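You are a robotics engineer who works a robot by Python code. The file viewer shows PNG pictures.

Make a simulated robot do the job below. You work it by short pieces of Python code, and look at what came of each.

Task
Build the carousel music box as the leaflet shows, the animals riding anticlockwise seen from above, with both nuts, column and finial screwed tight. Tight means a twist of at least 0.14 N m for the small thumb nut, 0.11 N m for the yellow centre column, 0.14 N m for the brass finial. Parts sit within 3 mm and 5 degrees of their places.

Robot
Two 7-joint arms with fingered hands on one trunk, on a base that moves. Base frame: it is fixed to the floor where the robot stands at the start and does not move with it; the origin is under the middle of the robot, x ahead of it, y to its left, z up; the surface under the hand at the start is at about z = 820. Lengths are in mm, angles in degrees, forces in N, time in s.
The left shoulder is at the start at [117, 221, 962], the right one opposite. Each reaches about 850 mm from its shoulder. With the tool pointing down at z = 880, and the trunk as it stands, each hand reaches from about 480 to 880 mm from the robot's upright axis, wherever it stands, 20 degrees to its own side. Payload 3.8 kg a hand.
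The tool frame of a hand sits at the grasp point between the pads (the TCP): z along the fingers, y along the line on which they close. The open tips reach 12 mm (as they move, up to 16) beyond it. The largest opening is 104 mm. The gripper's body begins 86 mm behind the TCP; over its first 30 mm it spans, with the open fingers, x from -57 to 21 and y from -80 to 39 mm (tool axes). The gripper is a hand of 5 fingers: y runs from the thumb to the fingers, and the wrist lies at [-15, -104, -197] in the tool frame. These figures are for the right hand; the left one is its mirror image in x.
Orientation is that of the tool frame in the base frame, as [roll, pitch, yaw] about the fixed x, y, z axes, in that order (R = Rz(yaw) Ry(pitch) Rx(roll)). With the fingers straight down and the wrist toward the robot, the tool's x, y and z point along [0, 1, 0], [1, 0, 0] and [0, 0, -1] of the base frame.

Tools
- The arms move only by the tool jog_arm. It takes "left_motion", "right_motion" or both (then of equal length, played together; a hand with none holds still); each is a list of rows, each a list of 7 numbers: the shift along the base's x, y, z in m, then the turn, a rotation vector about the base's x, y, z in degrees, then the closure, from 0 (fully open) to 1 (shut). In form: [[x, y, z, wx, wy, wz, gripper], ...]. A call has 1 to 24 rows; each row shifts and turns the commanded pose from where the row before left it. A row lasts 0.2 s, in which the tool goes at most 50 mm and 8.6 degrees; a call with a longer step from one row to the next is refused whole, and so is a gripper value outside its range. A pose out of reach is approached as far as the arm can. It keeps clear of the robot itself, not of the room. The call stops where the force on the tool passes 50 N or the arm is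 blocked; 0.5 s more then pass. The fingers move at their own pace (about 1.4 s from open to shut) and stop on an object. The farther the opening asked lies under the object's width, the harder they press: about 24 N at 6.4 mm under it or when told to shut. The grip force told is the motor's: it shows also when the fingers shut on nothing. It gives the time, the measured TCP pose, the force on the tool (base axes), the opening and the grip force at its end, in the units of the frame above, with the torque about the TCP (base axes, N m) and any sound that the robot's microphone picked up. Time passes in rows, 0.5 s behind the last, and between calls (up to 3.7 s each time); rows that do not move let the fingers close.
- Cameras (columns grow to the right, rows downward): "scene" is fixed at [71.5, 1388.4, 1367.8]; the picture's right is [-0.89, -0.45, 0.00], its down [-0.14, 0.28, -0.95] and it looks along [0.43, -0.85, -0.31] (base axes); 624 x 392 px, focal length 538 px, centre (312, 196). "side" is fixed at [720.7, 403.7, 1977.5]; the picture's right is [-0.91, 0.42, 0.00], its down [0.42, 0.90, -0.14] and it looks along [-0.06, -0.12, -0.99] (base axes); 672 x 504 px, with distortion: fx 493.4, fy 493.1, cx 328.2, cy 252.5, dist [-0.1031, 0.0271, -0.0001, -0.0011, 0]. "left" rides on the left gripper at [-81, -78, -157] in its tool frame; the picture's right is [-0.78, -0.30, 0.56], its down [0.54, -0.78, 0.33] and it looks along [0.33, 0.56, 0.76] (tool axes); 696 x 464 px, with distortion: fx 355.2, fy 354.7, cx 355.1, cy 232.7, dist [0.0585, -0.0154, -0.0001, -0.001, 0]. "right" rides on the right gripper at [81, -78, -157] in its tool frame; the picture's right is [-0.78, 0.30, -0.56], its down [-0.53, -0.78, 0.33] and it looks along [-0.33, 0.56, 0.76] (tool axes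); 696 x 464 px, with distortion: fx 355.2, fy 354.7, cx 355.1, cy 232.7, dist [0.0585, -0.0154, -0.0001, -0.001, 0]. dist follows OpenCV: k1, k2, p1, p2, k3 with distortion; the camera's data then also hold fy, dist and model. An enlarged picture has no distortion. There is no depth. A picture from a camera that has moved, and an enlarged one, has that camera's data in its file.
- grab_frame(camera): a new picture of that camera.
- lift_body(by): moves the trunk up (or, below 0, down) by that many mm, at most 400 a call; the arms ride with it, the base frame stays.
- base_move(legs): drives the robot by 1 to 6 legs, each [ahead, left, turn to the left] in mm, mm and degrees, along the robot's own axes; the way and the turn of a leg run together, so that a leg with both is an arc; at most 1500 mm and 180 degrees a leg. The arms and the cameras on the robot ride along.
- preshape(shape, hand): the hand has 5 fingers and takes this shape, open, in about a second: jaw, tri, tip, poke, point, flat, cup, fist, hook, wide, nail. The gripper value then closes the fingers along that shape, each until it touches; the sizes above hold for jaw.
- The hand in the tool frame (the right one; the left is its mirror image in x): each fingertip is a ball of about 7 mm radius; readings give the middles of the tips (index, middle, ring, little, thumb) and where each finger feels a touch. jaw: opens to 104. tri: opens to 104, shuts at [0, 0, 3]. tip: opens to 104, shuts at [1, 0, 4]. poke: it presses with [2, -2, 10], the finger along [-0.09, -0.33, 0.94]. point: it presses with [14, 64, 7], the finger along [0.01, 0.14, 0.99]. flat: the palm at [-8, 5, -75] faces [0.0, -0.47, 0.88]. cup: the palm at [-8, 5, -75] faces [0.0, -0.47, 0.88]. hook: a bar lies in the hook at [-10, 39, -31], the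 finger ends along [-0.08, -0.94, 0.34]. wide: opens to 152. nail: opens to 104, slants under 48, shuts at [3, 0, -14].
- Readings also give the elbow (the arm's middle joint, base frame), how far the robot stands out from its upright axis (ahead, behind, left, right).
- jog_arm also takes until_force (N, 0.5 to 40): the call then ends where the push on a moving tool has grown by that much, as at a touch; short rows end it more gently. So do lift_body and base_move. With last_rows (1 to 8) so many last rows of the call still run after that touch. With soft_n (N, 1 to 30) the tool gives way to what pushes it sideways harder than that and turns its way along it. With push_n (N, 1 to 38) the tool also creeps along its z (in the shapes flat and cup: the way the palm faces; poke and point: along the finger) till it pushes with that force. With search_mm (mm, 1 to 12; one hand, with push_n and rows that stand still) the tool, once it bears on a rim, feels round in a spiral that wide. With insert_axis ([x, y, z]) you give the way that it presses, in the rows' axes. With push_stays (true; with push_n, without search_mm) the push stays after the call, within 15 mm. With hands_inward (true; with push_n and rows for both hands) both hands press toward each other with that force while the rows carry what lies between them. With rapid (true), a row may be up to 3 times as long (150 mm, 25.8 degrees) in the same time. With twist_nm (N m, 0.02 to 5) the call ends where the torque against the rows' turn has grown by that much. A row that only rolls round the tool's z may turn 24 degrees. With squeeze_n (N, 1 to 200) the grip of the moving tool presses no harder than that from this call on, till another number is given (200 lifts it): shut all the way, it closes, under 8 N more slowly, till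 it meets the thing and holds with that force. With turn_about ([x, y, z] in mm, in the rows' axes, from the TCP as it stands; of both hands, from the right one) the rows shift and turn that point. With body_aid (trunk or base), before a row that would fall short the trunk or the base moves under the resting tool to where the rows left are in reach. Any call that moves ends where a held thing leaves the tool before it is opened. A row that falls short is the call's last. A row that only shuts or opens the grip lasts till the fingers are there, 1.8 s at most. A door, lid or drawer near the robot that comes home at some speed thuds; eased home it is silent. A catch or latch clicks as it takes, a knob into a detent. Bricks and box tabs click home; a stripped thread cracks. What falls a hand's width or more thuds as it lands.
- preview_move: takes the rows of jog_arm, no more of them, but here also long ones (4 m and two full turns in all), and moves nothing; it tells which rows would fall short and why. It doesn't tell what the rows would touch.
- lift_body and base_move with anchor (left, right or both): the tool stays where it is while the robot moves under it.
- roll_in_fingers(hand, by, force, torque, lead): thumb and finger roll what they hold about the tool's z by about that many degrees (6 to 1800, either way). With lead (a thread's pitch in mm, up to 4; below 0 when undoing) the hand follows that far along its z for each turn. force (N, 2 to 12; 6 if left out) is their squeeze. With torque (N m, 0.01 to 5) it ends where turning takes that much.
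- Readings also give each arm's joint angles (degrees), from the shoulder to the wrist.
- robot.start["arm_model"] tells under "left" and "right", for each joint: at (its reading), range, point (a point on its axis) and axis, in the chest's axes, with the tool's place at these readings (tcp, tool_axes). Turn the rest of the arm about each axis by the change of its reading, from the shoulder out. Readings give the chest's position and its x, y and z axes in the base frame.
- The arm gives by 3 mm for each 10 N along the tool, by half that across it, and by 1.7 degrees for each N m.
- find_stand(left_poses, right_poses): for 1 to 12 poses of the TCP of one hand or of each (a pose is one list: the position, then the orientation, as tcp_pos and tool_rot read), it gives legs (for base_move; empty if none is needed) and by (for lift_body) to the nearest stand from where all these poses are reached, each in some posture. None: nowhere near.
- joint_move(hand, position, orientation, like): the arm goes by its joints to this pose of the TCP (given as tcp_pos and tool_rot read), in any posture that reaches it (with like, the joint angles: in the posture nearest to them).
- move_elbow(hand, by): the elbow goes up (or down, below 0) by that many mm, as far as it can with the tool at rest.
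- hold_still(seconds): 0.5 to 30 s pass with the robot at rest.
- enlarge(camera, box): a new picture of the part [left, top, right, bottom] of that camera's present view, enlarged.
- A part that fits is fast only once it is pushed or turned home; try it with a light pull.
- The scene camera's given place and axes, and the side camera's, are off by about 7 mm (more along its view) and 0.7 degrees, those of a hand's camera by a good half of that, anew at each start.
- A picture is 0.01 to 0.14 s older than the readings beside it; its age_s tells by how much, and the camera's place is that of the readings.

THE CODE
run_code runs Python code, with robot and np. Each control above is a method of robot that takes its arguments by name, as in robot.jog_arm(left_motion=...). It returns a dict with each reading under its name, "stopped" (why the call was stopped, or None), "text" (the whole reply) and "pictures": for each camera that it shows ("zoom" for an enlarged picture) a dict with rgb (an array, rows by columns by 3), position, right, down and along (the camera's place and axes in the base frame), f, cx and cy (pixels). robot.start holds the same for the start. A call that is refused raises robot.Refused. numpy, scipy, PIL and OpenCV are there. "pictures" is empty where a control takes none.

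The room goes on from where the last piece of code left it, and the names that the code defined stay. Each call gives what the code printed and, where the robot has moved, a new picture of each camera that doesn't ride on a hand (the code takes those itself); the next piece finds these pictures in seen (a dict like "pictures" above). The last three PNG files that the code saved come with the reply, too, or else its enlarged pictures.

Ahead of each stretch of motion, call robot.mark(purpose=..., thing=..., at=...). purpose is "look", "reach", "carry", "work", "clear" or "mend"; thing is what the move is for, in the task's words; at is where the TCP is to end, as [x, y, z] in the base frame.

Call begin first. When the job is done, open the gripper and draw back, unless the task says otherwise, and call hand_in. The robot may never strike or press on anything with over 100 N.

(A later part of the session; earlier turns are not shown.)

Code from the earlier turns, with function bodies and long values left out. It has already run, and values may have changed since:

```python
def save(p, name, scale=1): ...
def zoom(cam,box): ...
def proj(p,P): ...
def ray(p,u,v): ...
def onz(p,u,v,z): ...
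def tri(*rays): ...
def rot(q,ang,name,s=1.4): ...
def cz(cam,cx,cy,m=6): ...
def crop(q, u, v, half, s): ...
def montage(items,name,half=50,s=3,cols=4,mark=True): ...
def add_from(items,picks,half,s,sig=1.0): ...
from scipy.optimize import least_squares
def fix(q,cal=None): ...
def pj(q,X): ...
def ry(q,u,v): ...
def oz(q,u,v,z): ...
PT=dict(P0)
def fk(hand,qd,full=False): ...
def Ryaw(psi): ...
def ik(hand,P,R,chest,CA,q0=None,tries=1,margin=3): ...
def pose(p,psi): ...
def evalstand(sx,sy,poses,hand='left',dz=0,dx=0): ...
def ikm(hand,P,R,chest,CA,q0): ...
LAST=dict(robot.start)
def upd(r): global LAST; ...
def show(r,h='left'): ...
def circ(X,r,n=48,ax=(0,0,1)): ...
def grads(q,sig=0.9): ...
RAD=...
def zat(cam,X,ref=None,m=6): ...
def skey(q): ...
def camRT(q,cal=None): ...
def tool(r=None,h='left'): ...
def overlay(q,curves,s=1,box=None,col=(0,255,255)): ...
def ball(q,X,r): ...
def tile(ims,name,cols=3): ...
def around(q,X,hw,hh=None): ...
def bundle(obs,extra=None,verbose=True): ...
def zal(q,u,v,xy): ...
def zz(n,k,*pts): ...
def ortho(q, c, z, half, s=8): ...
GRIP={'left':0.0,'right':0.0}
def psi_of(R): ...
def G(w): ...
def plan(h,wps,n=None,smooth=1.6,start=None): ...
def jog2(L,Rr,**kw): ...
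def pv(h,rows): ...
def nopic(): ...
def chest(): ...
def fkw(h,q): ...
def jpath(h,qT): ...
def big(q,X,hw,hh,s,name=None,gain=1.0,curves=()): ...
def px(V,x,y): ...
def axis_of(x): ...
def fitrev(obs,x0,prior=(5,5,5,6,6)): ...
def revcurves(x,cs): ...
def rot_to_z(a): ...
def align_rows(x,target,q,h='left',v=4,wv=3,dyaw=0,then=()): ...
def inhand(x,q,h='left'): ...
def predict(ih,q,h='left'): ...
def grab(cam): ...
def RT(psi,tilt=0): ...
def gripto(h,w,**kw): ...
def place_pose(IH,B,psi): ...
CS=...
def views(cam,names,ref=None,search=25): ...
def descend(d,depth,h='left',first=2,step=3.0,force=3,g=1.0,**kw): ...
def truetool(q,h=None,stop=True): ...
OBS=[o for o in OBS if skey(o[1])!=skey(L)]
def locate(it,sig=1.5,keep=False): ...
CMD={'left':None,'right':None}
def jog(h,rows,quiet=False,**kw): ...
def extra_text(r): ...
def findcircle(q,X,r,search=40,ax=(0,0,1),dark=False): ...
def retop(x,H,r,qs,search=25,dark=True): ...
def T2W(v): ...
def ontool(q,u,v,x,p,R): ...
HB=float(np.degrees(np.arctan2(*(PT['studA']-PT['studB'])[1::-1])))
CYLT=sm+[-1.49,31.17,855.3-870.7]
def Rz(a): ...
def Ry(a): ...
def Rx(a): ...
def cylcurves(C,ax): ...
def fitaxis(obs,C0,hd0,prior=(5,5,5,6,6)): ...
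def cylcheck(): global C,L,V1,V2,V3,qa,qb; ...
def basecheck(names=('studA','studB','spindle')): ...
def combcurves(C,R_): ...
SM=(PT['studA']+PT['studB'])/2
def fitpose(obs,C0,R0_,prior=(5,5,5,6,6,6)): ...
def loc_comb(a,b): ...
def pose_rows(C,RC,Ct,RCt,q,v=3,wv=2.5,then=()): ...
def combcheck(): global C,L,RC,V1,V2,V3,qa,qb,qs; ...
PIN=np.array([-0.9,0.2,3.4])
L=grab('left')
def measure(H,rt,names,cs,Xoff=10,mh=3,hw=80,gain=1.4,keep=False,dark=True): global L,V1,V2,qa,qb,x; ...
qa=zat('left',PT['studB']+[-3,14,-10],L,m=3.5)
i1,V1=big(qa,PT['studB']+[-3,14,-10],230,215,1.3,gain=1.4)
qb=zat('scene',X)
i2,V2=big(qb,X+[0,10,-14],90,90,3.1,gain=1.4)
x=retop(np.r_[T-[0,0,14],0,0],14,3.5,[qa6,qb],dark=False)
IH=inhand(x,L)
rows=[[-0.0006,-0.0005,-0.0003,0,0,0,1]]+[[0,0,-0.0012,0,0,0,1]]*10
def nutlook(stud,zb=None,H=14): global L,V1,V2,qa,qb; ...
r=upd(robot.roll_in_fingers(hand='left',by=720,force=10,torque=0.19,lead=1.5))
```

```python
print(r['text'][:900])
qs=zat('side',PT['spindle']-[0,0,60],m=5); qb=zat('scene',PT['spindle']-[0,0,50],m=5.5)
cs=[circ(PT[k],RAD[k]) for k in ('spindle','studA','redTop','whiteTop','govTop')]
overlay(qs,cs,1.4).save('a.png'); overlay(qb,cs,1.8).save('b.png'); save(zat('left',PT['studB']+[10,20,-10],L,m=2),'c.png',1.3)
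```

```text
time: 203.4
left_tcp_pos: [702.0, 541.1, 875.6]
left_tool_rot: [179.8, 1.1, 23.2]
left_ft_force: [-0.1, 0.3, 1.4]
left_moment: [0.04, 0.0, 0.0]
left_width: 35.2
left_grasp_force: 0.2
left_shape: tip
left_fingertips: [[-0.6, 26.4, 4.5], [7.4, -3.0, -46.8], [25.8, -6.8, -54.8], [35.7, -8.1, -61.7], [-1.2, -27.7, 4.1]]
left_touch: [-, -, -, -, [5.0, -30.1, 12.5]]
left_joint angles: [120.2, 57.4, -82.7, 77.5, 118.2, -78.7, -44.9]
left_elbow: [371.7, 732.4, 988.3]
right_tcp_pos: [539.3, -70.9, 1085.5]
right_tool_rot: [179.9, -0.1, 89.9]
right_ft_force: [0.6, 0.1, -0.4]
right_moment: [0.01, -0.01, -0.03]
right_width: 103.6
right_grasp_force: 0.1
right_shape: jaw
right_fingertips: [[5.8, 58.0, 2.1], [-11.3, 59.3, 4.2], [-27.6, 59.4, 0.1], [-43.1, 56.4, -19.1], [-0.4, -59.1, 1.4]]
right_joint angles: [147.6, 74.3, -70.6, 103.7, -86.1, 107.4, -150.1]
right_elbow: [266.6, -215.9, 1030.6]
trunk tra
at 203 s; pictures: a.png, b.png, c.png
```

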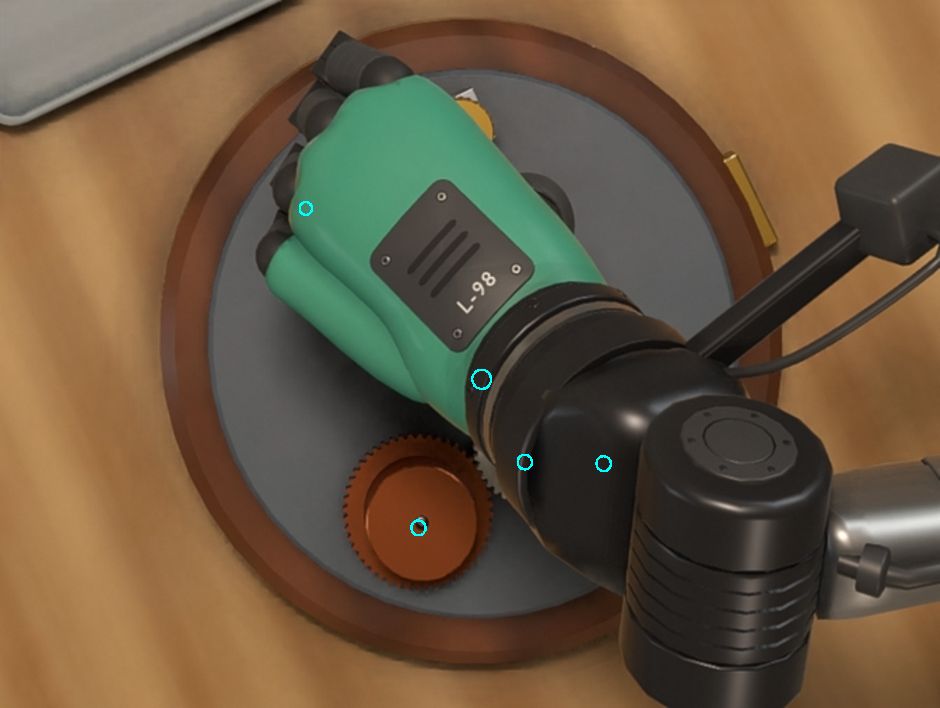

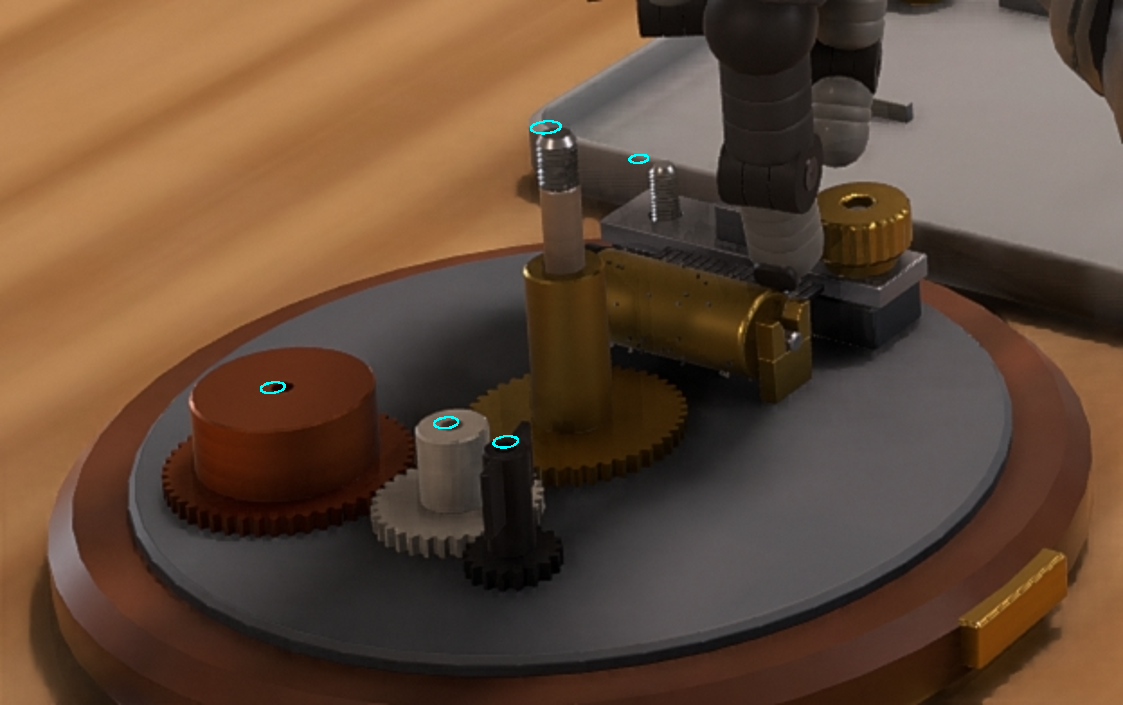

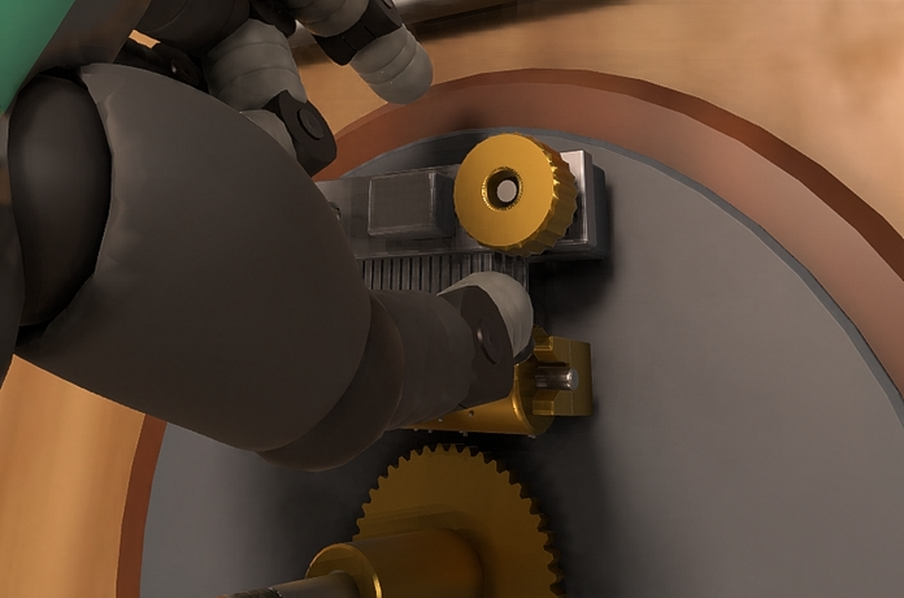

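```python
OBS0=list(OBS); PT0={k:v.copy() for k,v in PT.items()}
BASEK=['spindle','studA','studB','pinR','pinW','pinK','govTop','redTop','whiteTop','cc1','cc2','axl','bA+','bA-','bB+','bB-']
def basefit(obs):
    global HB,SM,CYLT
    c=PT['spindle'].copy()
    def tr(X,s): return c+Rz(s[2])@(X-c)+[s[0],s[1],0]
    def f(s): return np.concatenate([(pj(q,tr(PT[n],s))[0]-[u,v]) for n,q,u,v in obs])
    s=least_squares(f,np.zeros(3),loss='soft_l1',f_scale=0.7); print('base moved',s.x,'res',{(o[0],o[1]['cam']):round(float(e),1) for o,e in zip(obs,np.linalg.norm(s.fun.reshape(-1,2),axis=1))})
    for k in BASEK: PT[k]=tr(PT[k],s.x)
    HB+=s.x[2]; SM=tr(SM,s.x); CYLT=tr(CYLT,s.x)
PT['nutB']=PT['studB']+[0,0,2.5]; BASEK.append('nutB'); RAD['nutB']=3.5
ob=[]
for n,q,u,v in [('spindle',qb,556/1.8,132/1.8),('studA',qb,662/1.8,165/1.8),('redTop',qb,280/1.8,387/1.8),('whiteTop',qb,451/1.8,424/1.8),('govTop',qb,507/1.8,447/1.8),('nutB',qb,857/1.8,201/1.8),('redTop',qs,422/1.4,523/1.4)]:
    X=oz(q,u,v,PT[n][2]); (u2,v2),s_=findcircle(q,X,RAD[n],2,dark=n.endswith('Top')); ob.append((n,q,u2,v2))
basefit(ob); print(PT['studB'],PT['spindle'],HB)
it=views('left',['nutB','spindle'],L); locate(it); p,R=truetool(L); print('nut in tool',R.T@(PT['nutB']-p),p); montage(it,'a.png',half=70,s=1.5)
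```

```text
base moved [-3.44  0.84 -2.55] res {('spindle', 'scene'): 0.6, ('studA', 'scene'): 3.3, ('redTop', 'scene'): 0.1, ('whiteTop', 'scene'): 1.1, ('govTop', 'scene'): 0.3, ('nutB', 'scene'): 2.7, ('redTop', 'side'): 0.5}
[688.19 544.62 871.16] [712.34 610.86 911.19] 0.7590023416338925
stop [0.38 0.14 0.15] res {'nutB': 0.1}
nut in tool [-12.99  -8.52   1.3 ] [703.5  541.91 874.73]
at 203 s; pictures: a.png
```

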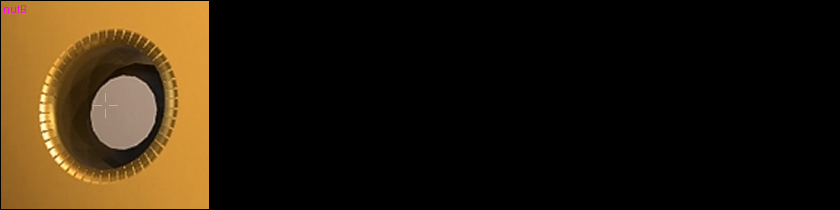

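```python
T,e=tri(ry(*it[0][1:]),ry(*ob[5][1:])); print('nut by two cameras',T,e,PT['nutB'])
robot.mark(purpose='mend',thing='thumb nut',at=[689,545,873])
Rg=RT(-62,1.0); NB=PT['nutB'].copy(); tgt=NB+[0,0,-3.6]-Rg@PIN
r=jog('left',plan('left',[dict(d=[-2,-1,3],v=4,g=G(32)),dict(p=tgt+[0,0,3.5],R=Rg,v=7,g=G(29)),dict(p=tgt,v=4,g=G(28))],start=(p,R),smooth=1)); print([l for l in r['text'].split('\n') if 'allow' in l])
L=grab('left'); it=views('left',['nutB'],L); locate(it); p,R=truetool(L); print('true-tgt',p-tgt,R.T@(tgt-p))
qa=zat('left',NB,L,m=4); qb=zat('scene',NB); cs=[circ(NB,10.3),circ(NB,3.5)]
tile([big(qa,NB,200,190,1.2,gain=1.4,curves=cs)[0],big(qb,NB,70,62,3.6,gain=1.4,curves=cs)[0]],'a.png')
```

```text
nut by two cameras [688.85 544.28 872.3 ] [0.04, 0.04] [688.19 544.62 873.66]
t 205.0 stop: None | pos [686.5, 544.5, 874.6] rot [178.8, -0.1, 28.2] F [-0.3, -0.1, -1.0] M [0.01, 0.02, -0.02] w 28.7 g 0.0
  read-cmd [-0.86  0.04  0.27]
["left joints allow a turn about the tool's z of: [70.0, -200.0]"]
stop [1.26 0.58 0.36] res {'nutB': 0.3}
true-tgt [-0.04 -0.17  0.59] [ 0.12 -0.14  0.59]
at 205 s; pictures: scene, side, a.png
```

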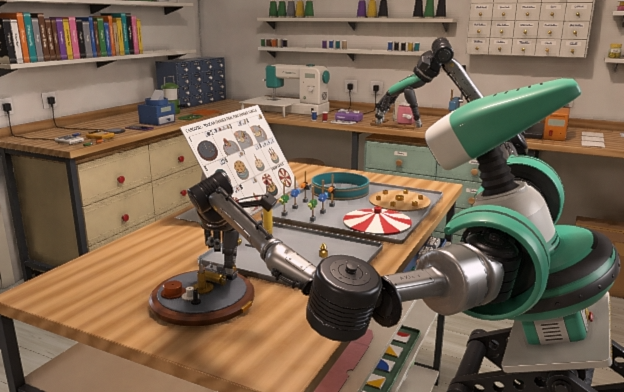

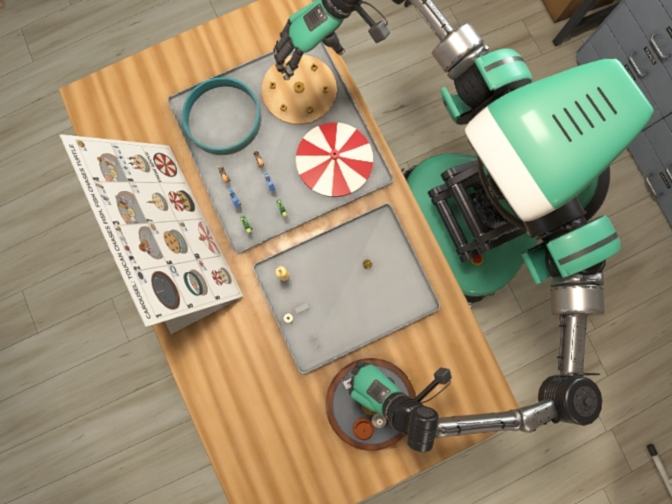

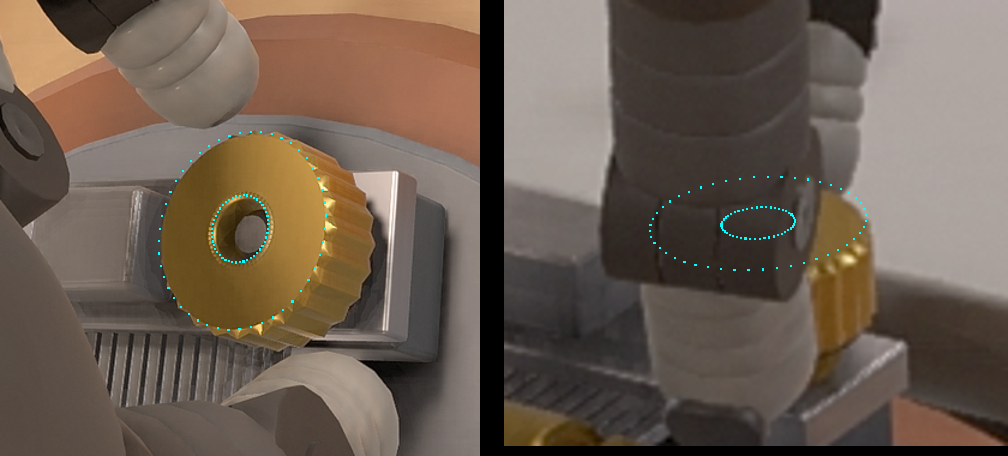

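```python
robot.mark(purpose='work',thing='thumb nut',at=[688,544,872])
r=jog('left',[[0.0005,-0.0002,-0.0016,0,0,0,G(27)],[0,0,0,0,0,0,1.0],[0,0,0,0,0,0,1.0],[0,0,0,0,0,0,1.0]],squeeze_n=24); print(r['left_fingertips'])
```

```text
t 206.9 stop: None | pos [687.7, 545.0, 873.4] rot [178.8, -0.1, 28.2] F [1.1, 0.2, 0.3] M [-0.01, -0.03, 0.03] w 13.7 g 24.1
  > left_mean force: [1.09, -1.03, -0.14]
  > left_touch: [[-0.9, 10.4, 3.5], -, -, -, [0.8, -9.9, 2.7]]
  read-cmd [-0.16  0.74  0.67]
[[-0.3, 14.9, 4.3], [7.5, -3.3, -54.5], [24.6, -6.4, -63.4], [35.8, -7.6, -68.2], [-1.0, -15.1, 2.0]]
at 207 s; pictures: scene, side
```

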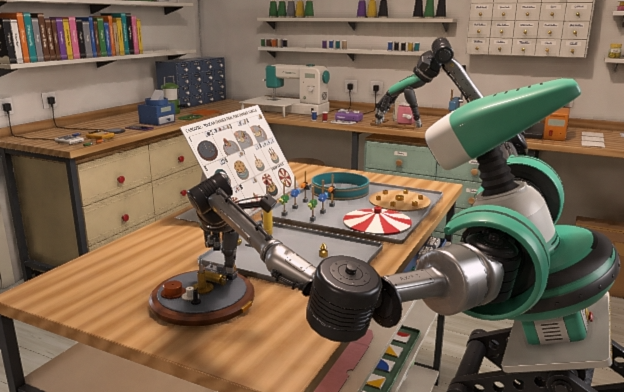

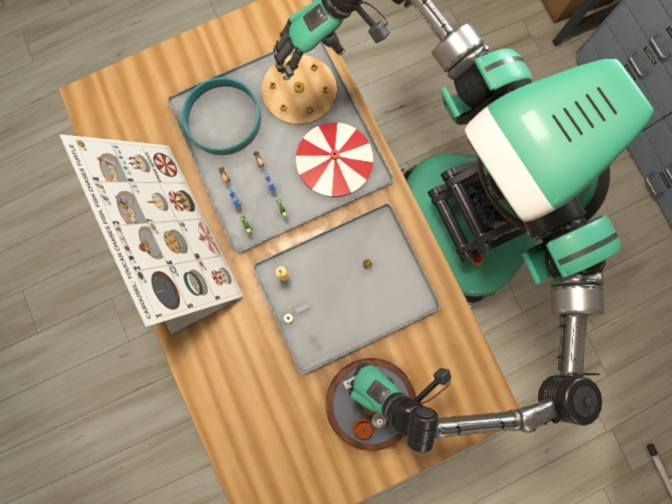

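```python
def twist(deg,nm,step=2.5,h='left',lead=1.5,**kw):
    n=int(round(abs(deg)/step)); rows=[[0,0,-lead*step/360/1000,0,0,-step,1.0]]*n
    a0=LAST[h+'_tool_rot'][2]; r=jog(h,rows,twist_nm=nm,**kw); print('turned',round((a0-r[h+'_tool_rot'][2]+180)%360-180,1),r[h+'_fingertips'][0],r[h+'_fingertips'][4]); return r
L=grab('left'); q1=zat('left',NB,L,m=4)
r=twist(50,0.18)
L=grab('left'); q2=zat('left',NB,L,m=4); tile([big(q1,NB,200,190,1.2,gain=1.4)[0],big(q2,NB,200,190,1.2,gain=1.4)[0]],'a.png')
```

```text
t 213.1 stop: stopped in row 17 (left hand): the held thing left the tool; the commanded pose is now the measured one | pos [688.3, 551.1, 872.4] rot [179.1, 0.1, -12.7] F [-0.3, 4.9, -0.5] M [0.04, 0.03, 0.03] w 9.7 g 23.4
  read-cmd [0. 0. 0.]
turned 40.9 [-4.6, -12.6, -7.4] [5.1, 1.6, -2.8]
at 214 s; pictures: scene, side, a.png
```

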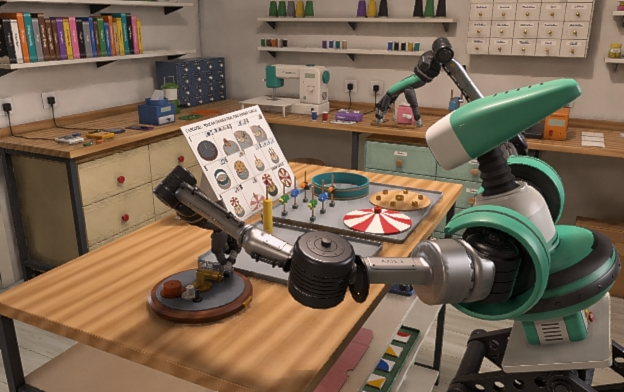

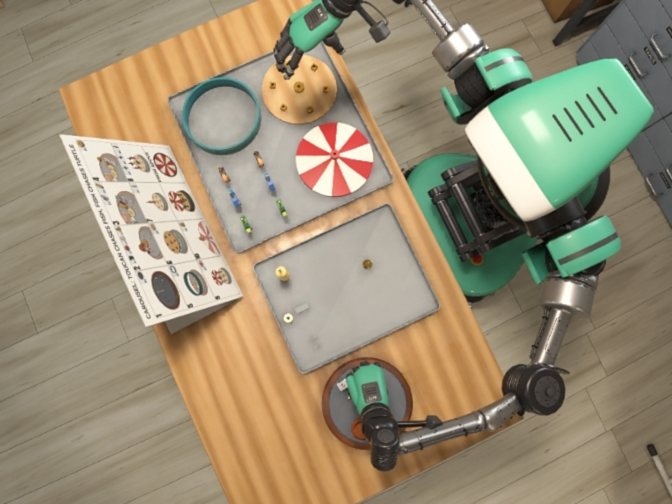

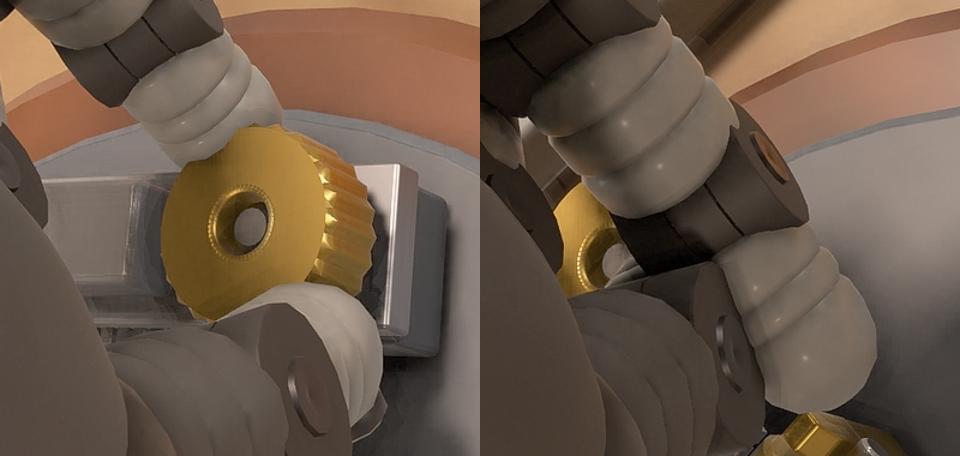

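```python
print(LAST['left_fingertips'],LAST.get('left_touch'))
qs=zat('side',PT['spindle']-[0,0,60],m=5); qb=zat('scene',PT['spindle']-[0,0,50],m=5.5)
cs=[circ(PT[k],RAD[k]) for k in ('spindle','studA','redTop','whiteTop','govTop','nutB')]
overlay(qs,cs,1.2).save('a.png'); overlay(qb,cs,1.8).save('b.png'); save(zat('left',PT['studB']+[5,15,-5],L,m=2),'c.png',1.2)
```

```text
[[-4.6, -12.6, -7.4], [7.1, -1.7, -58.5], [26.4, -4.3, -65.1], [37.2, -5.8, -69.7], [5.1, 1.6, -2.8]] [[-0.9, 10.4, 3.5], None, None, None, [0.8, -9.9, 2.7]]
at 214 s; pictures: a.png, b.png, c.png
```

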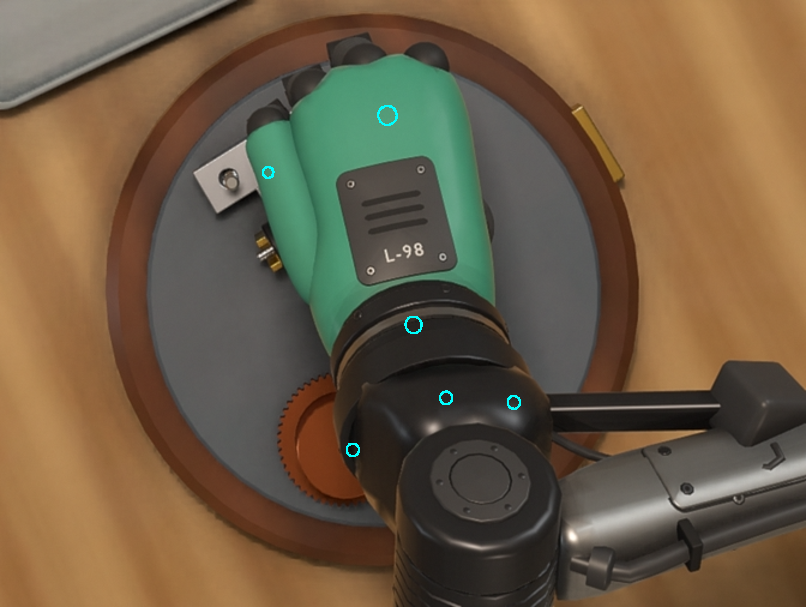

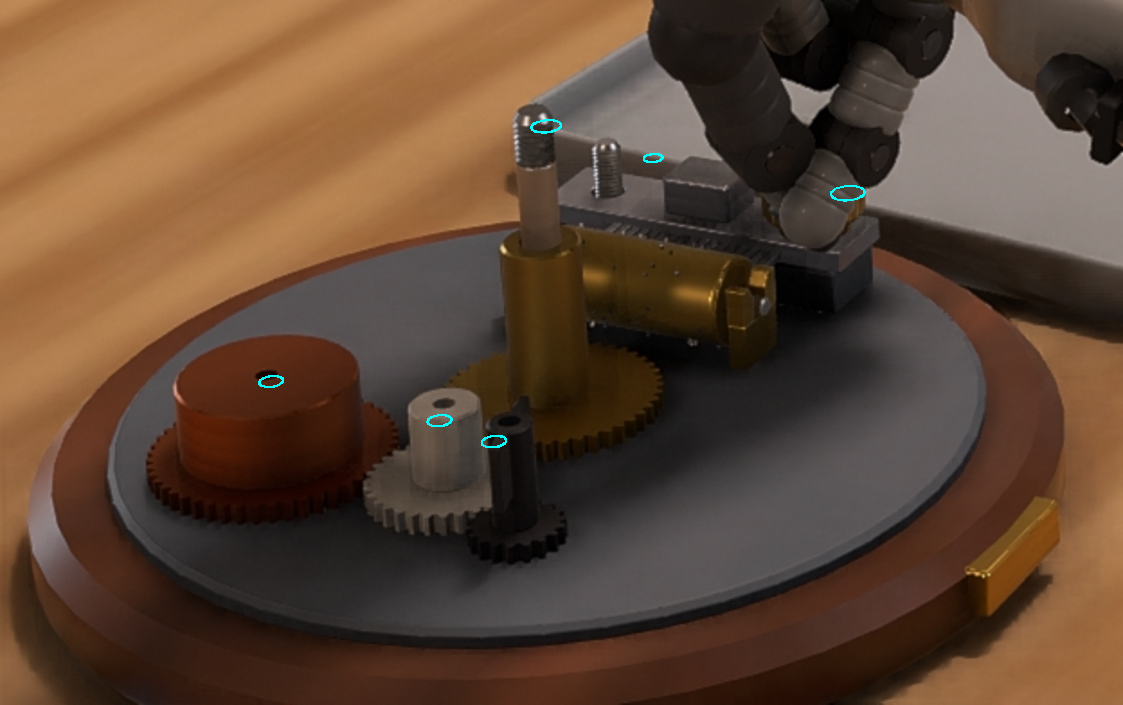

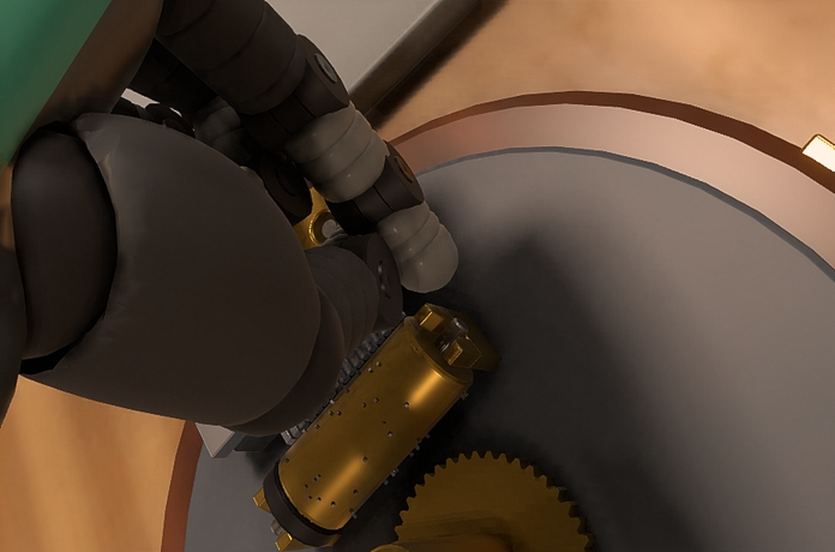

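```python
robot.mark(purpose='mend',thing='thumb nut',at=[692,543,900])
r=jog('left',[[0,-0.001,0.004,0,0,0,1.0],[0,-0.002,0.009,0,0,2,G(5)],[0.001,-0.002,0.010,0,0,4,G(15)],[0.002,-0.002,0.008,0,0,5,G(25)],[0.001,-0.001,0.004,0,0,4,G(30)]],squeeze_n=8); print(r['left_fingertips'])
r=upd(robot.preshape(shape='tri',hand='left')); show(r); print(r['left_fingertips']); GRIP['left']=0.0
qs=zat('side',PT['spindle']-[0,0,60],m=6); qb=zat('scene',PT['spindle']-[0,0,45],m=6); save(qs,'a.png',1.4); save(qb,'b.png',1.8)
L=grab('left'); save(L,'c.png')
```

```text
t 215.1 stop: None | pos [692.1, 537.7, 907.8] rot [178.8, 0.1, 2.4] F [0.3, -0.1, 0.4] M [0.01, 0.04, 0.03] w 29.8 g 0.2
  read-cmd [-0.2 -5.4  0.4]
[[-0.7, 21.7, 4.3], [8.4, -3.7, -47.6], [25.7, -7.1, -54.9], [35.9, -8.6, -62.5], [-0.3, -21.2, 2.4]]
t 216.0 stop: None | pos [692.2, 537.4, 907.4] rot [178.8, 0.0, 2.3] F [-0.1, 0.4, -0.4] M [0.0, -0.02, 0.0] w 97.4 g 0.1
[[-8.1, 54.8, 5.0], [8.9, 54.9, 4.4], [25.7, -7.1, -54.9], [35.9, -8.6, -62.5], [0.4, -59.4, 2.0]]
at 216 s; pictures: scene, side, a.png, b.png, c.png
```

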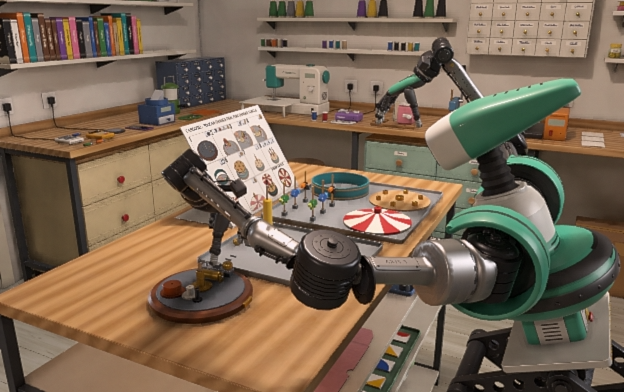

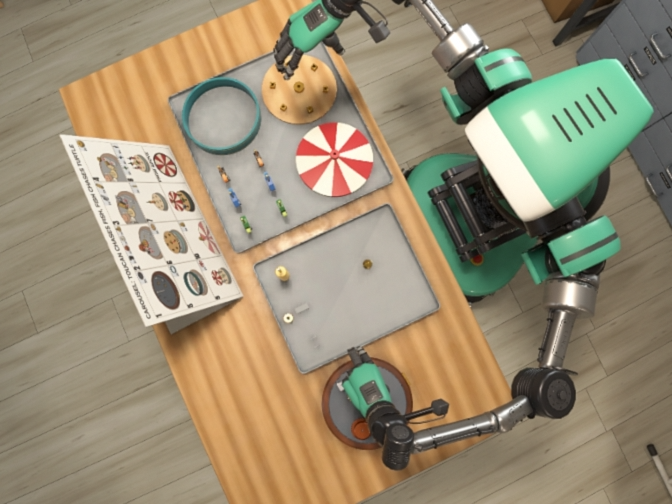

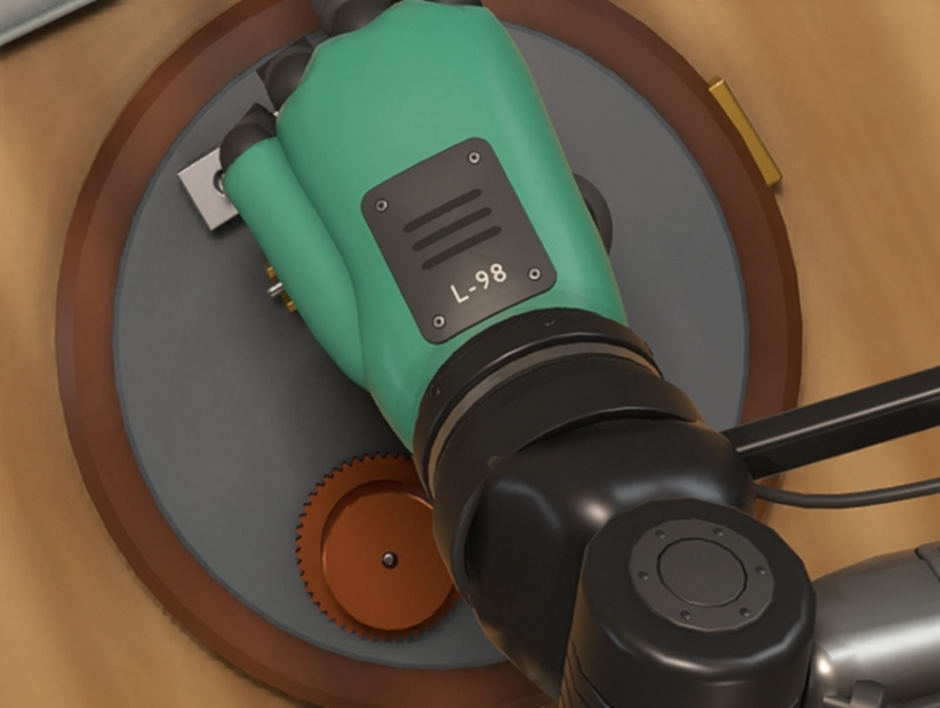

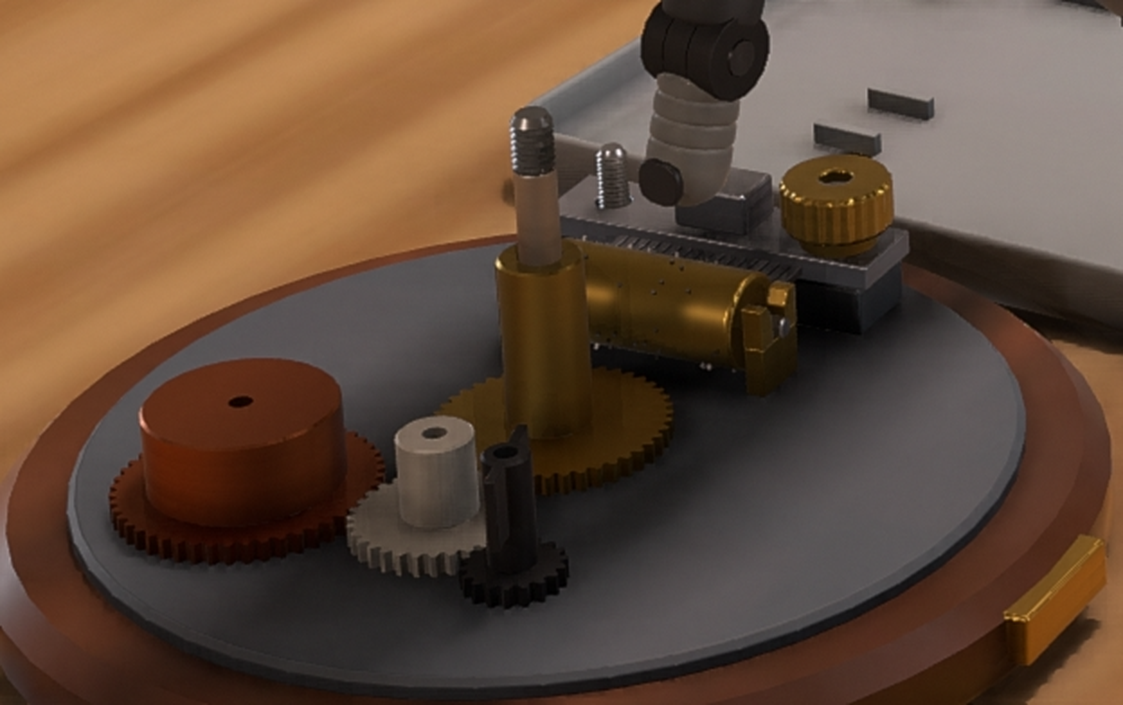

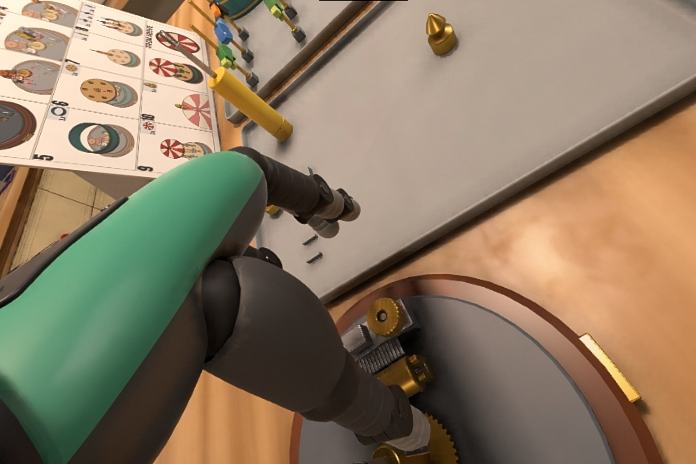

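```python
PT['nutB'][2]=872.4
def baseobs(lst):
    ob=[]
    for n,q,u,v in lst:
        X=oz(q,u,v,PT[n][2]); (u2,v2),s_=findcircle(q,X,RAD[n],1,dark=n.endswith('Top')); ob.append((n,q,u2,v2))
    return ob
ob=baseobs([('spindle',qb,530/1.8,112/1.8),('studA',qb,611/1.8,147/1.8),('redTop',qb,240/1.8,401/1.8),('whiteTop',qb,434/1.8,433/1.8),('govTop',qb,505/1.8,452/1.8),('nutB',qb,835/1.8,177/1.8),('redTop',qs,389/1.4,559/1.4)])
basefit(ob); print(PT['nutB'],PT['spindle'],HB)
it=views('left',['nutB'],L); locate(it); p,R=truetool(L); print(p,CMD['left'][0])
NB=PT['nutB'].copy(); PIN3=np.array([-0.6,-1.2,3.6]); Rg=RT(HB-86,2.0); tgt=NB+[0,0,-3.8]-Rg@PIN3
r=jog('left',plan('left',[dict(p=tgt+[0,0,24],R=Rg,g=G(36),v=8,t=5),dict(p=tgt+[0,0,6],v=9,g=G(30))],start=(p,R),smooth=1)); print(r['left_fingertips'])
L=grab('left'); it=views('left',['nutB'],L); locate(it); p,R=truetool(L); print('true-tgt',p-tgt)
qa=zat('left',NB,L,m=3); qb=zat('scene',NB); cs=[circ(NB,10.3),circ(NB,3.5)]
tile([big(qa,NB,200,190,1.2,gain=1.4,curves=cs)[0],big(qb,NB,90,80,2.8,gain=1.4,curves=cs)[0]],'a.png')
```

```text
base moved [ 7.55 -5.36  6.04] res {('spindle', 'scene'): 0.5, ('studA', 'scene'): 0.3, ('redTop', 'scene'): 1.1, ('whiteTop', 'scene'): 0.6, ('govTop', 'scene'): 0.8, ('nutB', 'scene'): 0.9, ('redTop', 'side'): 1.9}
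[702.83 537.08 872.4 ] [719.89 605.5  911.19] 6.794769110328108
stop [ 0.19  0.22 -0.  ] res {'nutB': 0.1}
[693.42 538.93 906.29] [692.3 543.1 907.4]
t 218.1 stop: None | pos [703.3, 537.0, 880.2] rot [178.4, 0.2, 11.0] F [0.6, -0.3, 0.0] M [-0.03, 0.0, 0.01] w 31.4 g 0.1
  read-cmd [ 0.79 -3.31  0.85]
[[-8.0, 21.3, 4.2], [9.8, 22.0, 4.3], [25.5, -8.0, -56.4], [35.9, -8.6, -62.5], [0.1, -23.3, 3.4]]
stop [0.51 0.72 0.03] res {'nutB': 0.3}
true-tgt [-0.78  2.71  7.87]
at 218 s; pictures: scene, side, a.png
```

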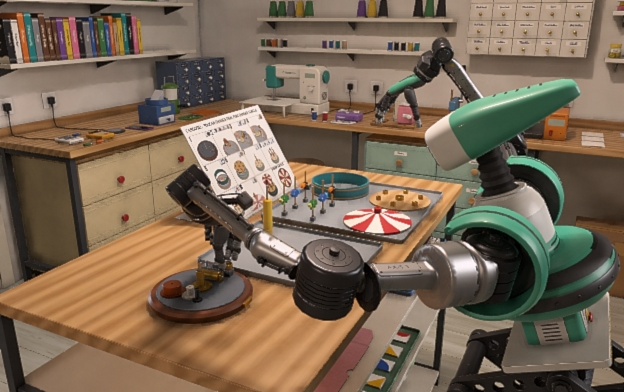

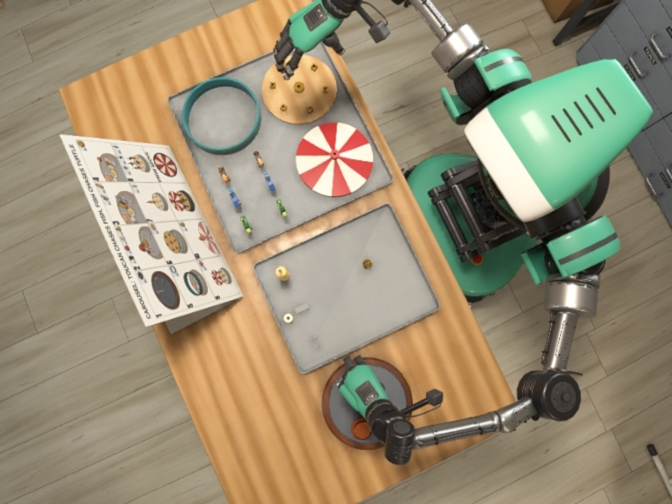

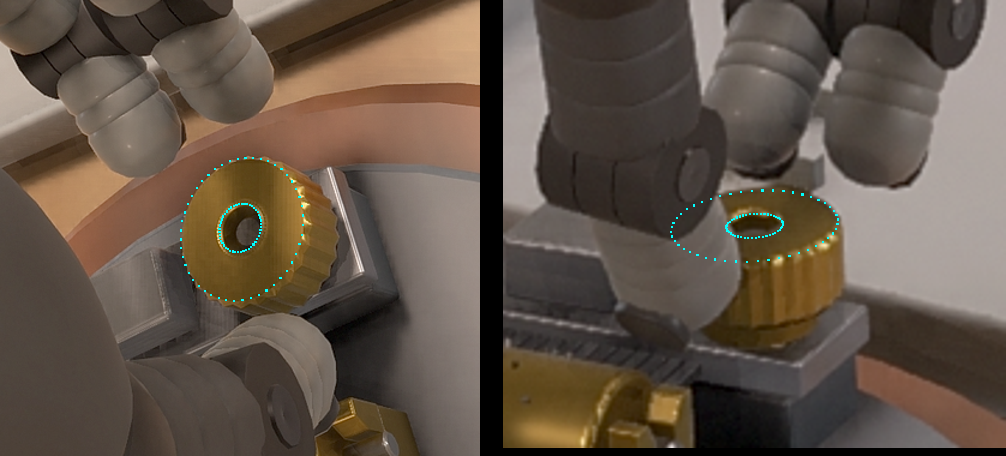

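```python
PIN3=np.array([-0.4,1.3,3.6]); tgt=NB+[0,0,-3.8]-Rg@PIN3; d=tgt-p; print(d); CMD['left']=(p,R)
rows=[[*(d/2000),0,0,0,G(28)]]*2+[[0,0,0,0,0,0,1.0]]*3
r=jog('left',rows,squeeze_n=18); print(r['left_fingertips'])
L=grab('left'); q1=zat('left',NB,L,m=3.5); qb=zat('scene',NB)
tile([big(q1,NB,200,190,1.2,gain=1.4)[0],big(qb,NB,90,80,2.8,gain=1.4)[0]],'a.png')
```

```text
[ 0.12 -0.29 -7.96]
t 220.3 stop: None | pos [700.4, 537.2, 871.0] rot [178.4, 0.2, 11.0] F [-0.5, -0.1, 0.4] M [0.02, 0.02, -0.01] w 15.3 g 12.2
  > left_mean force: [-0.13, -0.01, 0.06]
  > left_touch: [[-4.8, 9.9, 3.1], [6.4, 9.7, 3.6], -, -, [0.4, -8.7, 2.9]]
  read-cmd [-2.56 -1.36 -1.15]
[[-7.9, 13.1, 3.7], [9.9, 14.2, 4.7], [25.4, -7.0, -60.6], [36.5, -7.0, -67.4], [0.6, -14.6, 3.0]]
at 220 s; pictures: scene, side, a.png
```

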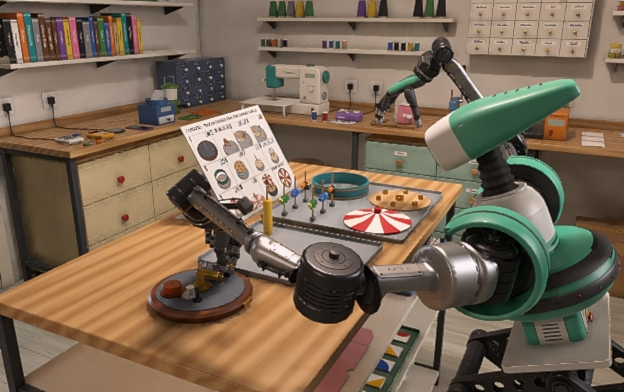

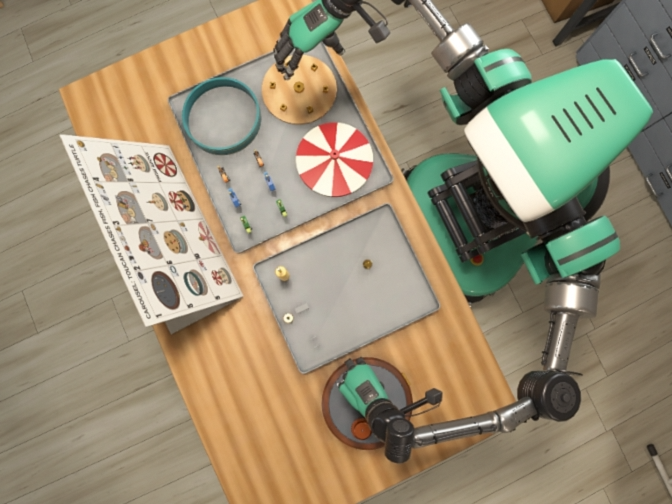

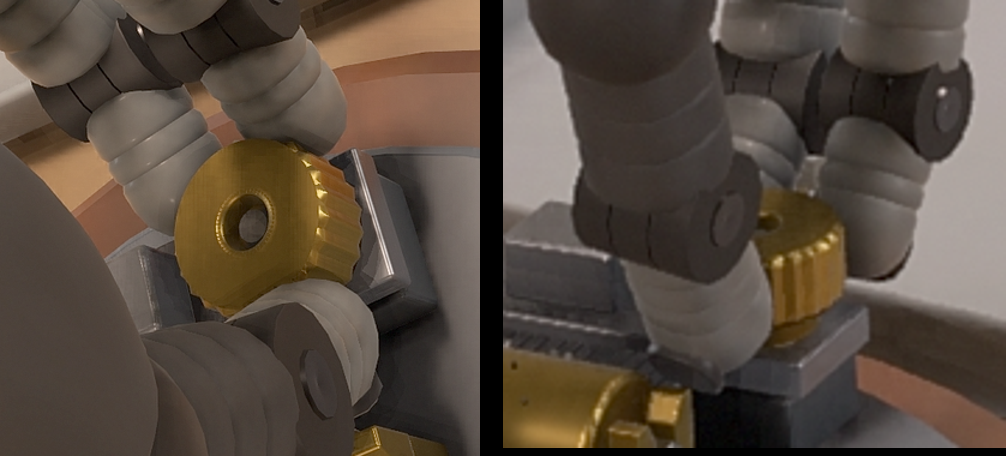

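```python
def twist(deg,nm,step=2.5,h='left',lead=0,**kw):
    n=int(round(abs(deg)/step)); rows=[[0,0,-lead*step/360/1000,0,0,-step,1.0]]*n
    a0=LAST[h+'_tool_rot'][2]; r=jog(h,rows,twist_nm=nm,**kw); f=r[h+'_fingertips']; print('turned',round((a0-r[h+'_tool_rot'][2]+180)%360-180,1),f[0],f[1],f[4]); return r
ims=[big(qb,NB,45,40,4,gain=1.4)[0]]
for i in range(2):
    r=twist(10,0.18); ims.append(big(zat('scene',NB),NB,45,40,4,gain=1.4)[0])
    if r['stopped'] or r['left_moment'][2]>0.17 or abs(r['left_fingertips'][4][0])>4.5: break
tile(ims,'a.png',4)
```

```text
t 221.6 stop: None | pos [702.8, 537.5, 871.7] rot [178.1, 0.2, 0.9] F [0.6, 0.3, 0.3] M [0.01, 0.01, 0.08] w 14.1 g 15.4
  > left_touch: [[-6.0, 9.8, 2.3], [5.9, 9.2, 3.9], -, -, [-1.1, -9.0, 3.2]]
  read-cmd [-0.16 -1.06 -0.45]
turned 10.1 [-7.9, 13.1, 3.7] [8.9, 13.4, 3.7] [-1.4, -14.0, 2.5]
t 222.8 stop: None | pos [703.2, 537.1, 871.4] rot [178.0, -0.1, -8.9] F [0.7, 2.5, -0.5] M [0.0, 0.03, 0.09] w 14.1 g 17.6
  > left_touch: [[-5.3, 9.6, 3.9], [6.4, 8.7, 4.1], -, -, [-1.1, -10.3, 3.1]]
  read-cmd [ 0.24 -1.46 -0.75]
turned 9.8 [-7.9, 13.1, 3.7] [9.6, 12.1, 3.4] [-2.7, -13.9, 2.6]
at 223 s; pictures: scene, side, a.png
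```

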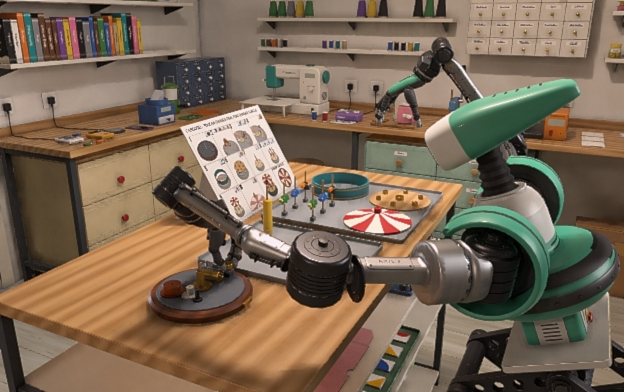

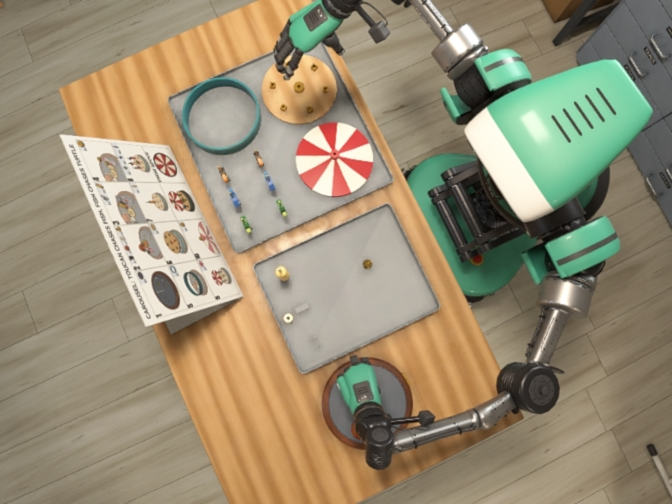

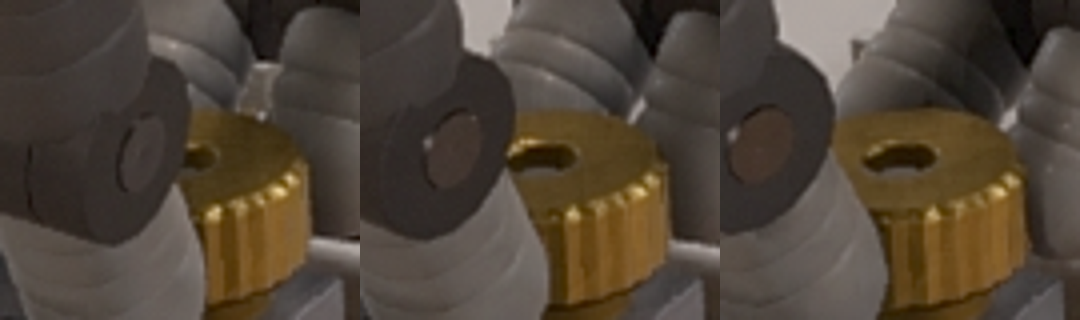

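```python
for i in range(4):
    r=upd(robot.hold_still(seconds=0.5)); print(r['time'],r['left_moment'],r['left_mean force'],r['left_grasp_force'],r['left_width'],r['left_fingertips'][4])
print([k for k in r.keys() if k.startswith('left')]); nopic()
```

```text
223.3 [0.01, 0.03, 0.15] [1.71, 2.52, -0.04] 18.1 12.8 [-0.6, -15.3, 3.2]
223.8 [0.01, -0.01, 0.15] [2.74, 2.22, 0.19] 18.2 13.0 [-0.6, -15.3, 3.2]
224.3 [0.03, 0.0, 0.13] [2.15, 2.22, -0.3] 17.3 13.0 [-0.6, -15.3, 3.2]
224.8 [0.0, -0.03, 0.14] [2.51, 1.88, 0.41] 18.2 13.0 [-0.6, -15.3, 3.2]
['left_tcp_pos', 'left_tool_rot', 'left_ft_force', 'left_mean force', 'left_moment', 'left_width', 'left_grasp_force', 'left_shape', 'left_fingertips', 'left_touch', 'left_joint angles', 'left_elbow']
at 225 s; pictures: scene, side, n.png
```

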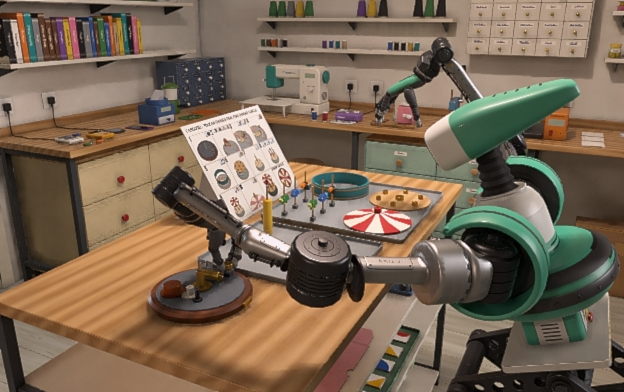

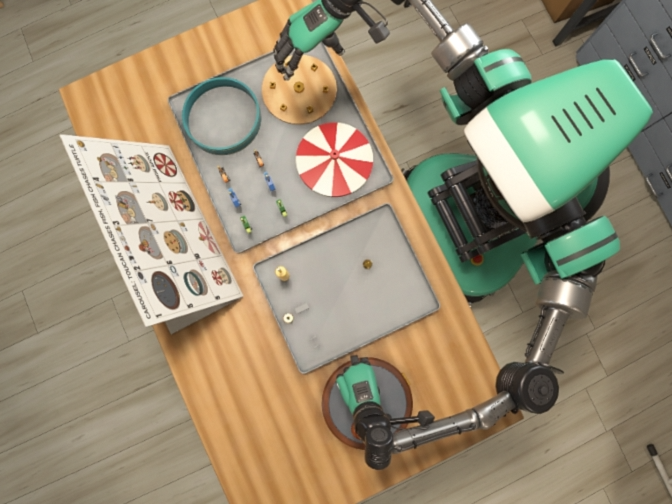

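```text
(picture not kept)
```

```python
def moment(n=4,h='left'):
    M=[];F=[]
    for i in range(n):
        r=upd(robot.hold_still(seconds=0.5)); M.append(r[h+'_moment'][2]); F.append(r[h+'_mean force'])
    print('Mz',M,'mean',round(float(np.mean(M)),3),'F',np.mean(F,0),'g',r[h+'_grasp_force']); return float(np.mean(M))
ims.append(big(zat('scene',NB),NB,45,40,4,gain=1.4)[0])
r=twist(10,0.07); m=moment(3); ims.append(big(zat('scene',NB),NB,45,40,4,gain=1.4)[0]); tile(ims[-3:],'a.png',3)
L=grab('left'); save(zat('left',NB,L,m=3.5),'b.png')
```

```text
t 226.2 stop: None | pos [705.6, 536.1, 871.4] rot [178.1, -0.1, -19.0] F [5.8, -0.1, 0.2] M [0.02, -0.02, 0.13] w 12.3 g 18.2
  > left_touch: [[-7.0, 9.9, 3.9], [4.7, 8.4, 2.7], -, -, [1.0, -8.7, 3.2]]
  read-cmd [ 2.64 -2.46 -0.75]
turned 10.1 [-7.9, 13.1, 3.7] [8.0, 10.1, 3.6] [2.3, -13.3, 2.1]
Mz [0.12, 0.08, 0.09] mean 0.097 F [ 5.76 -0.27 -0.15] g 18.2
at 228 s; pictures: scene, side, a.png, b.png
```

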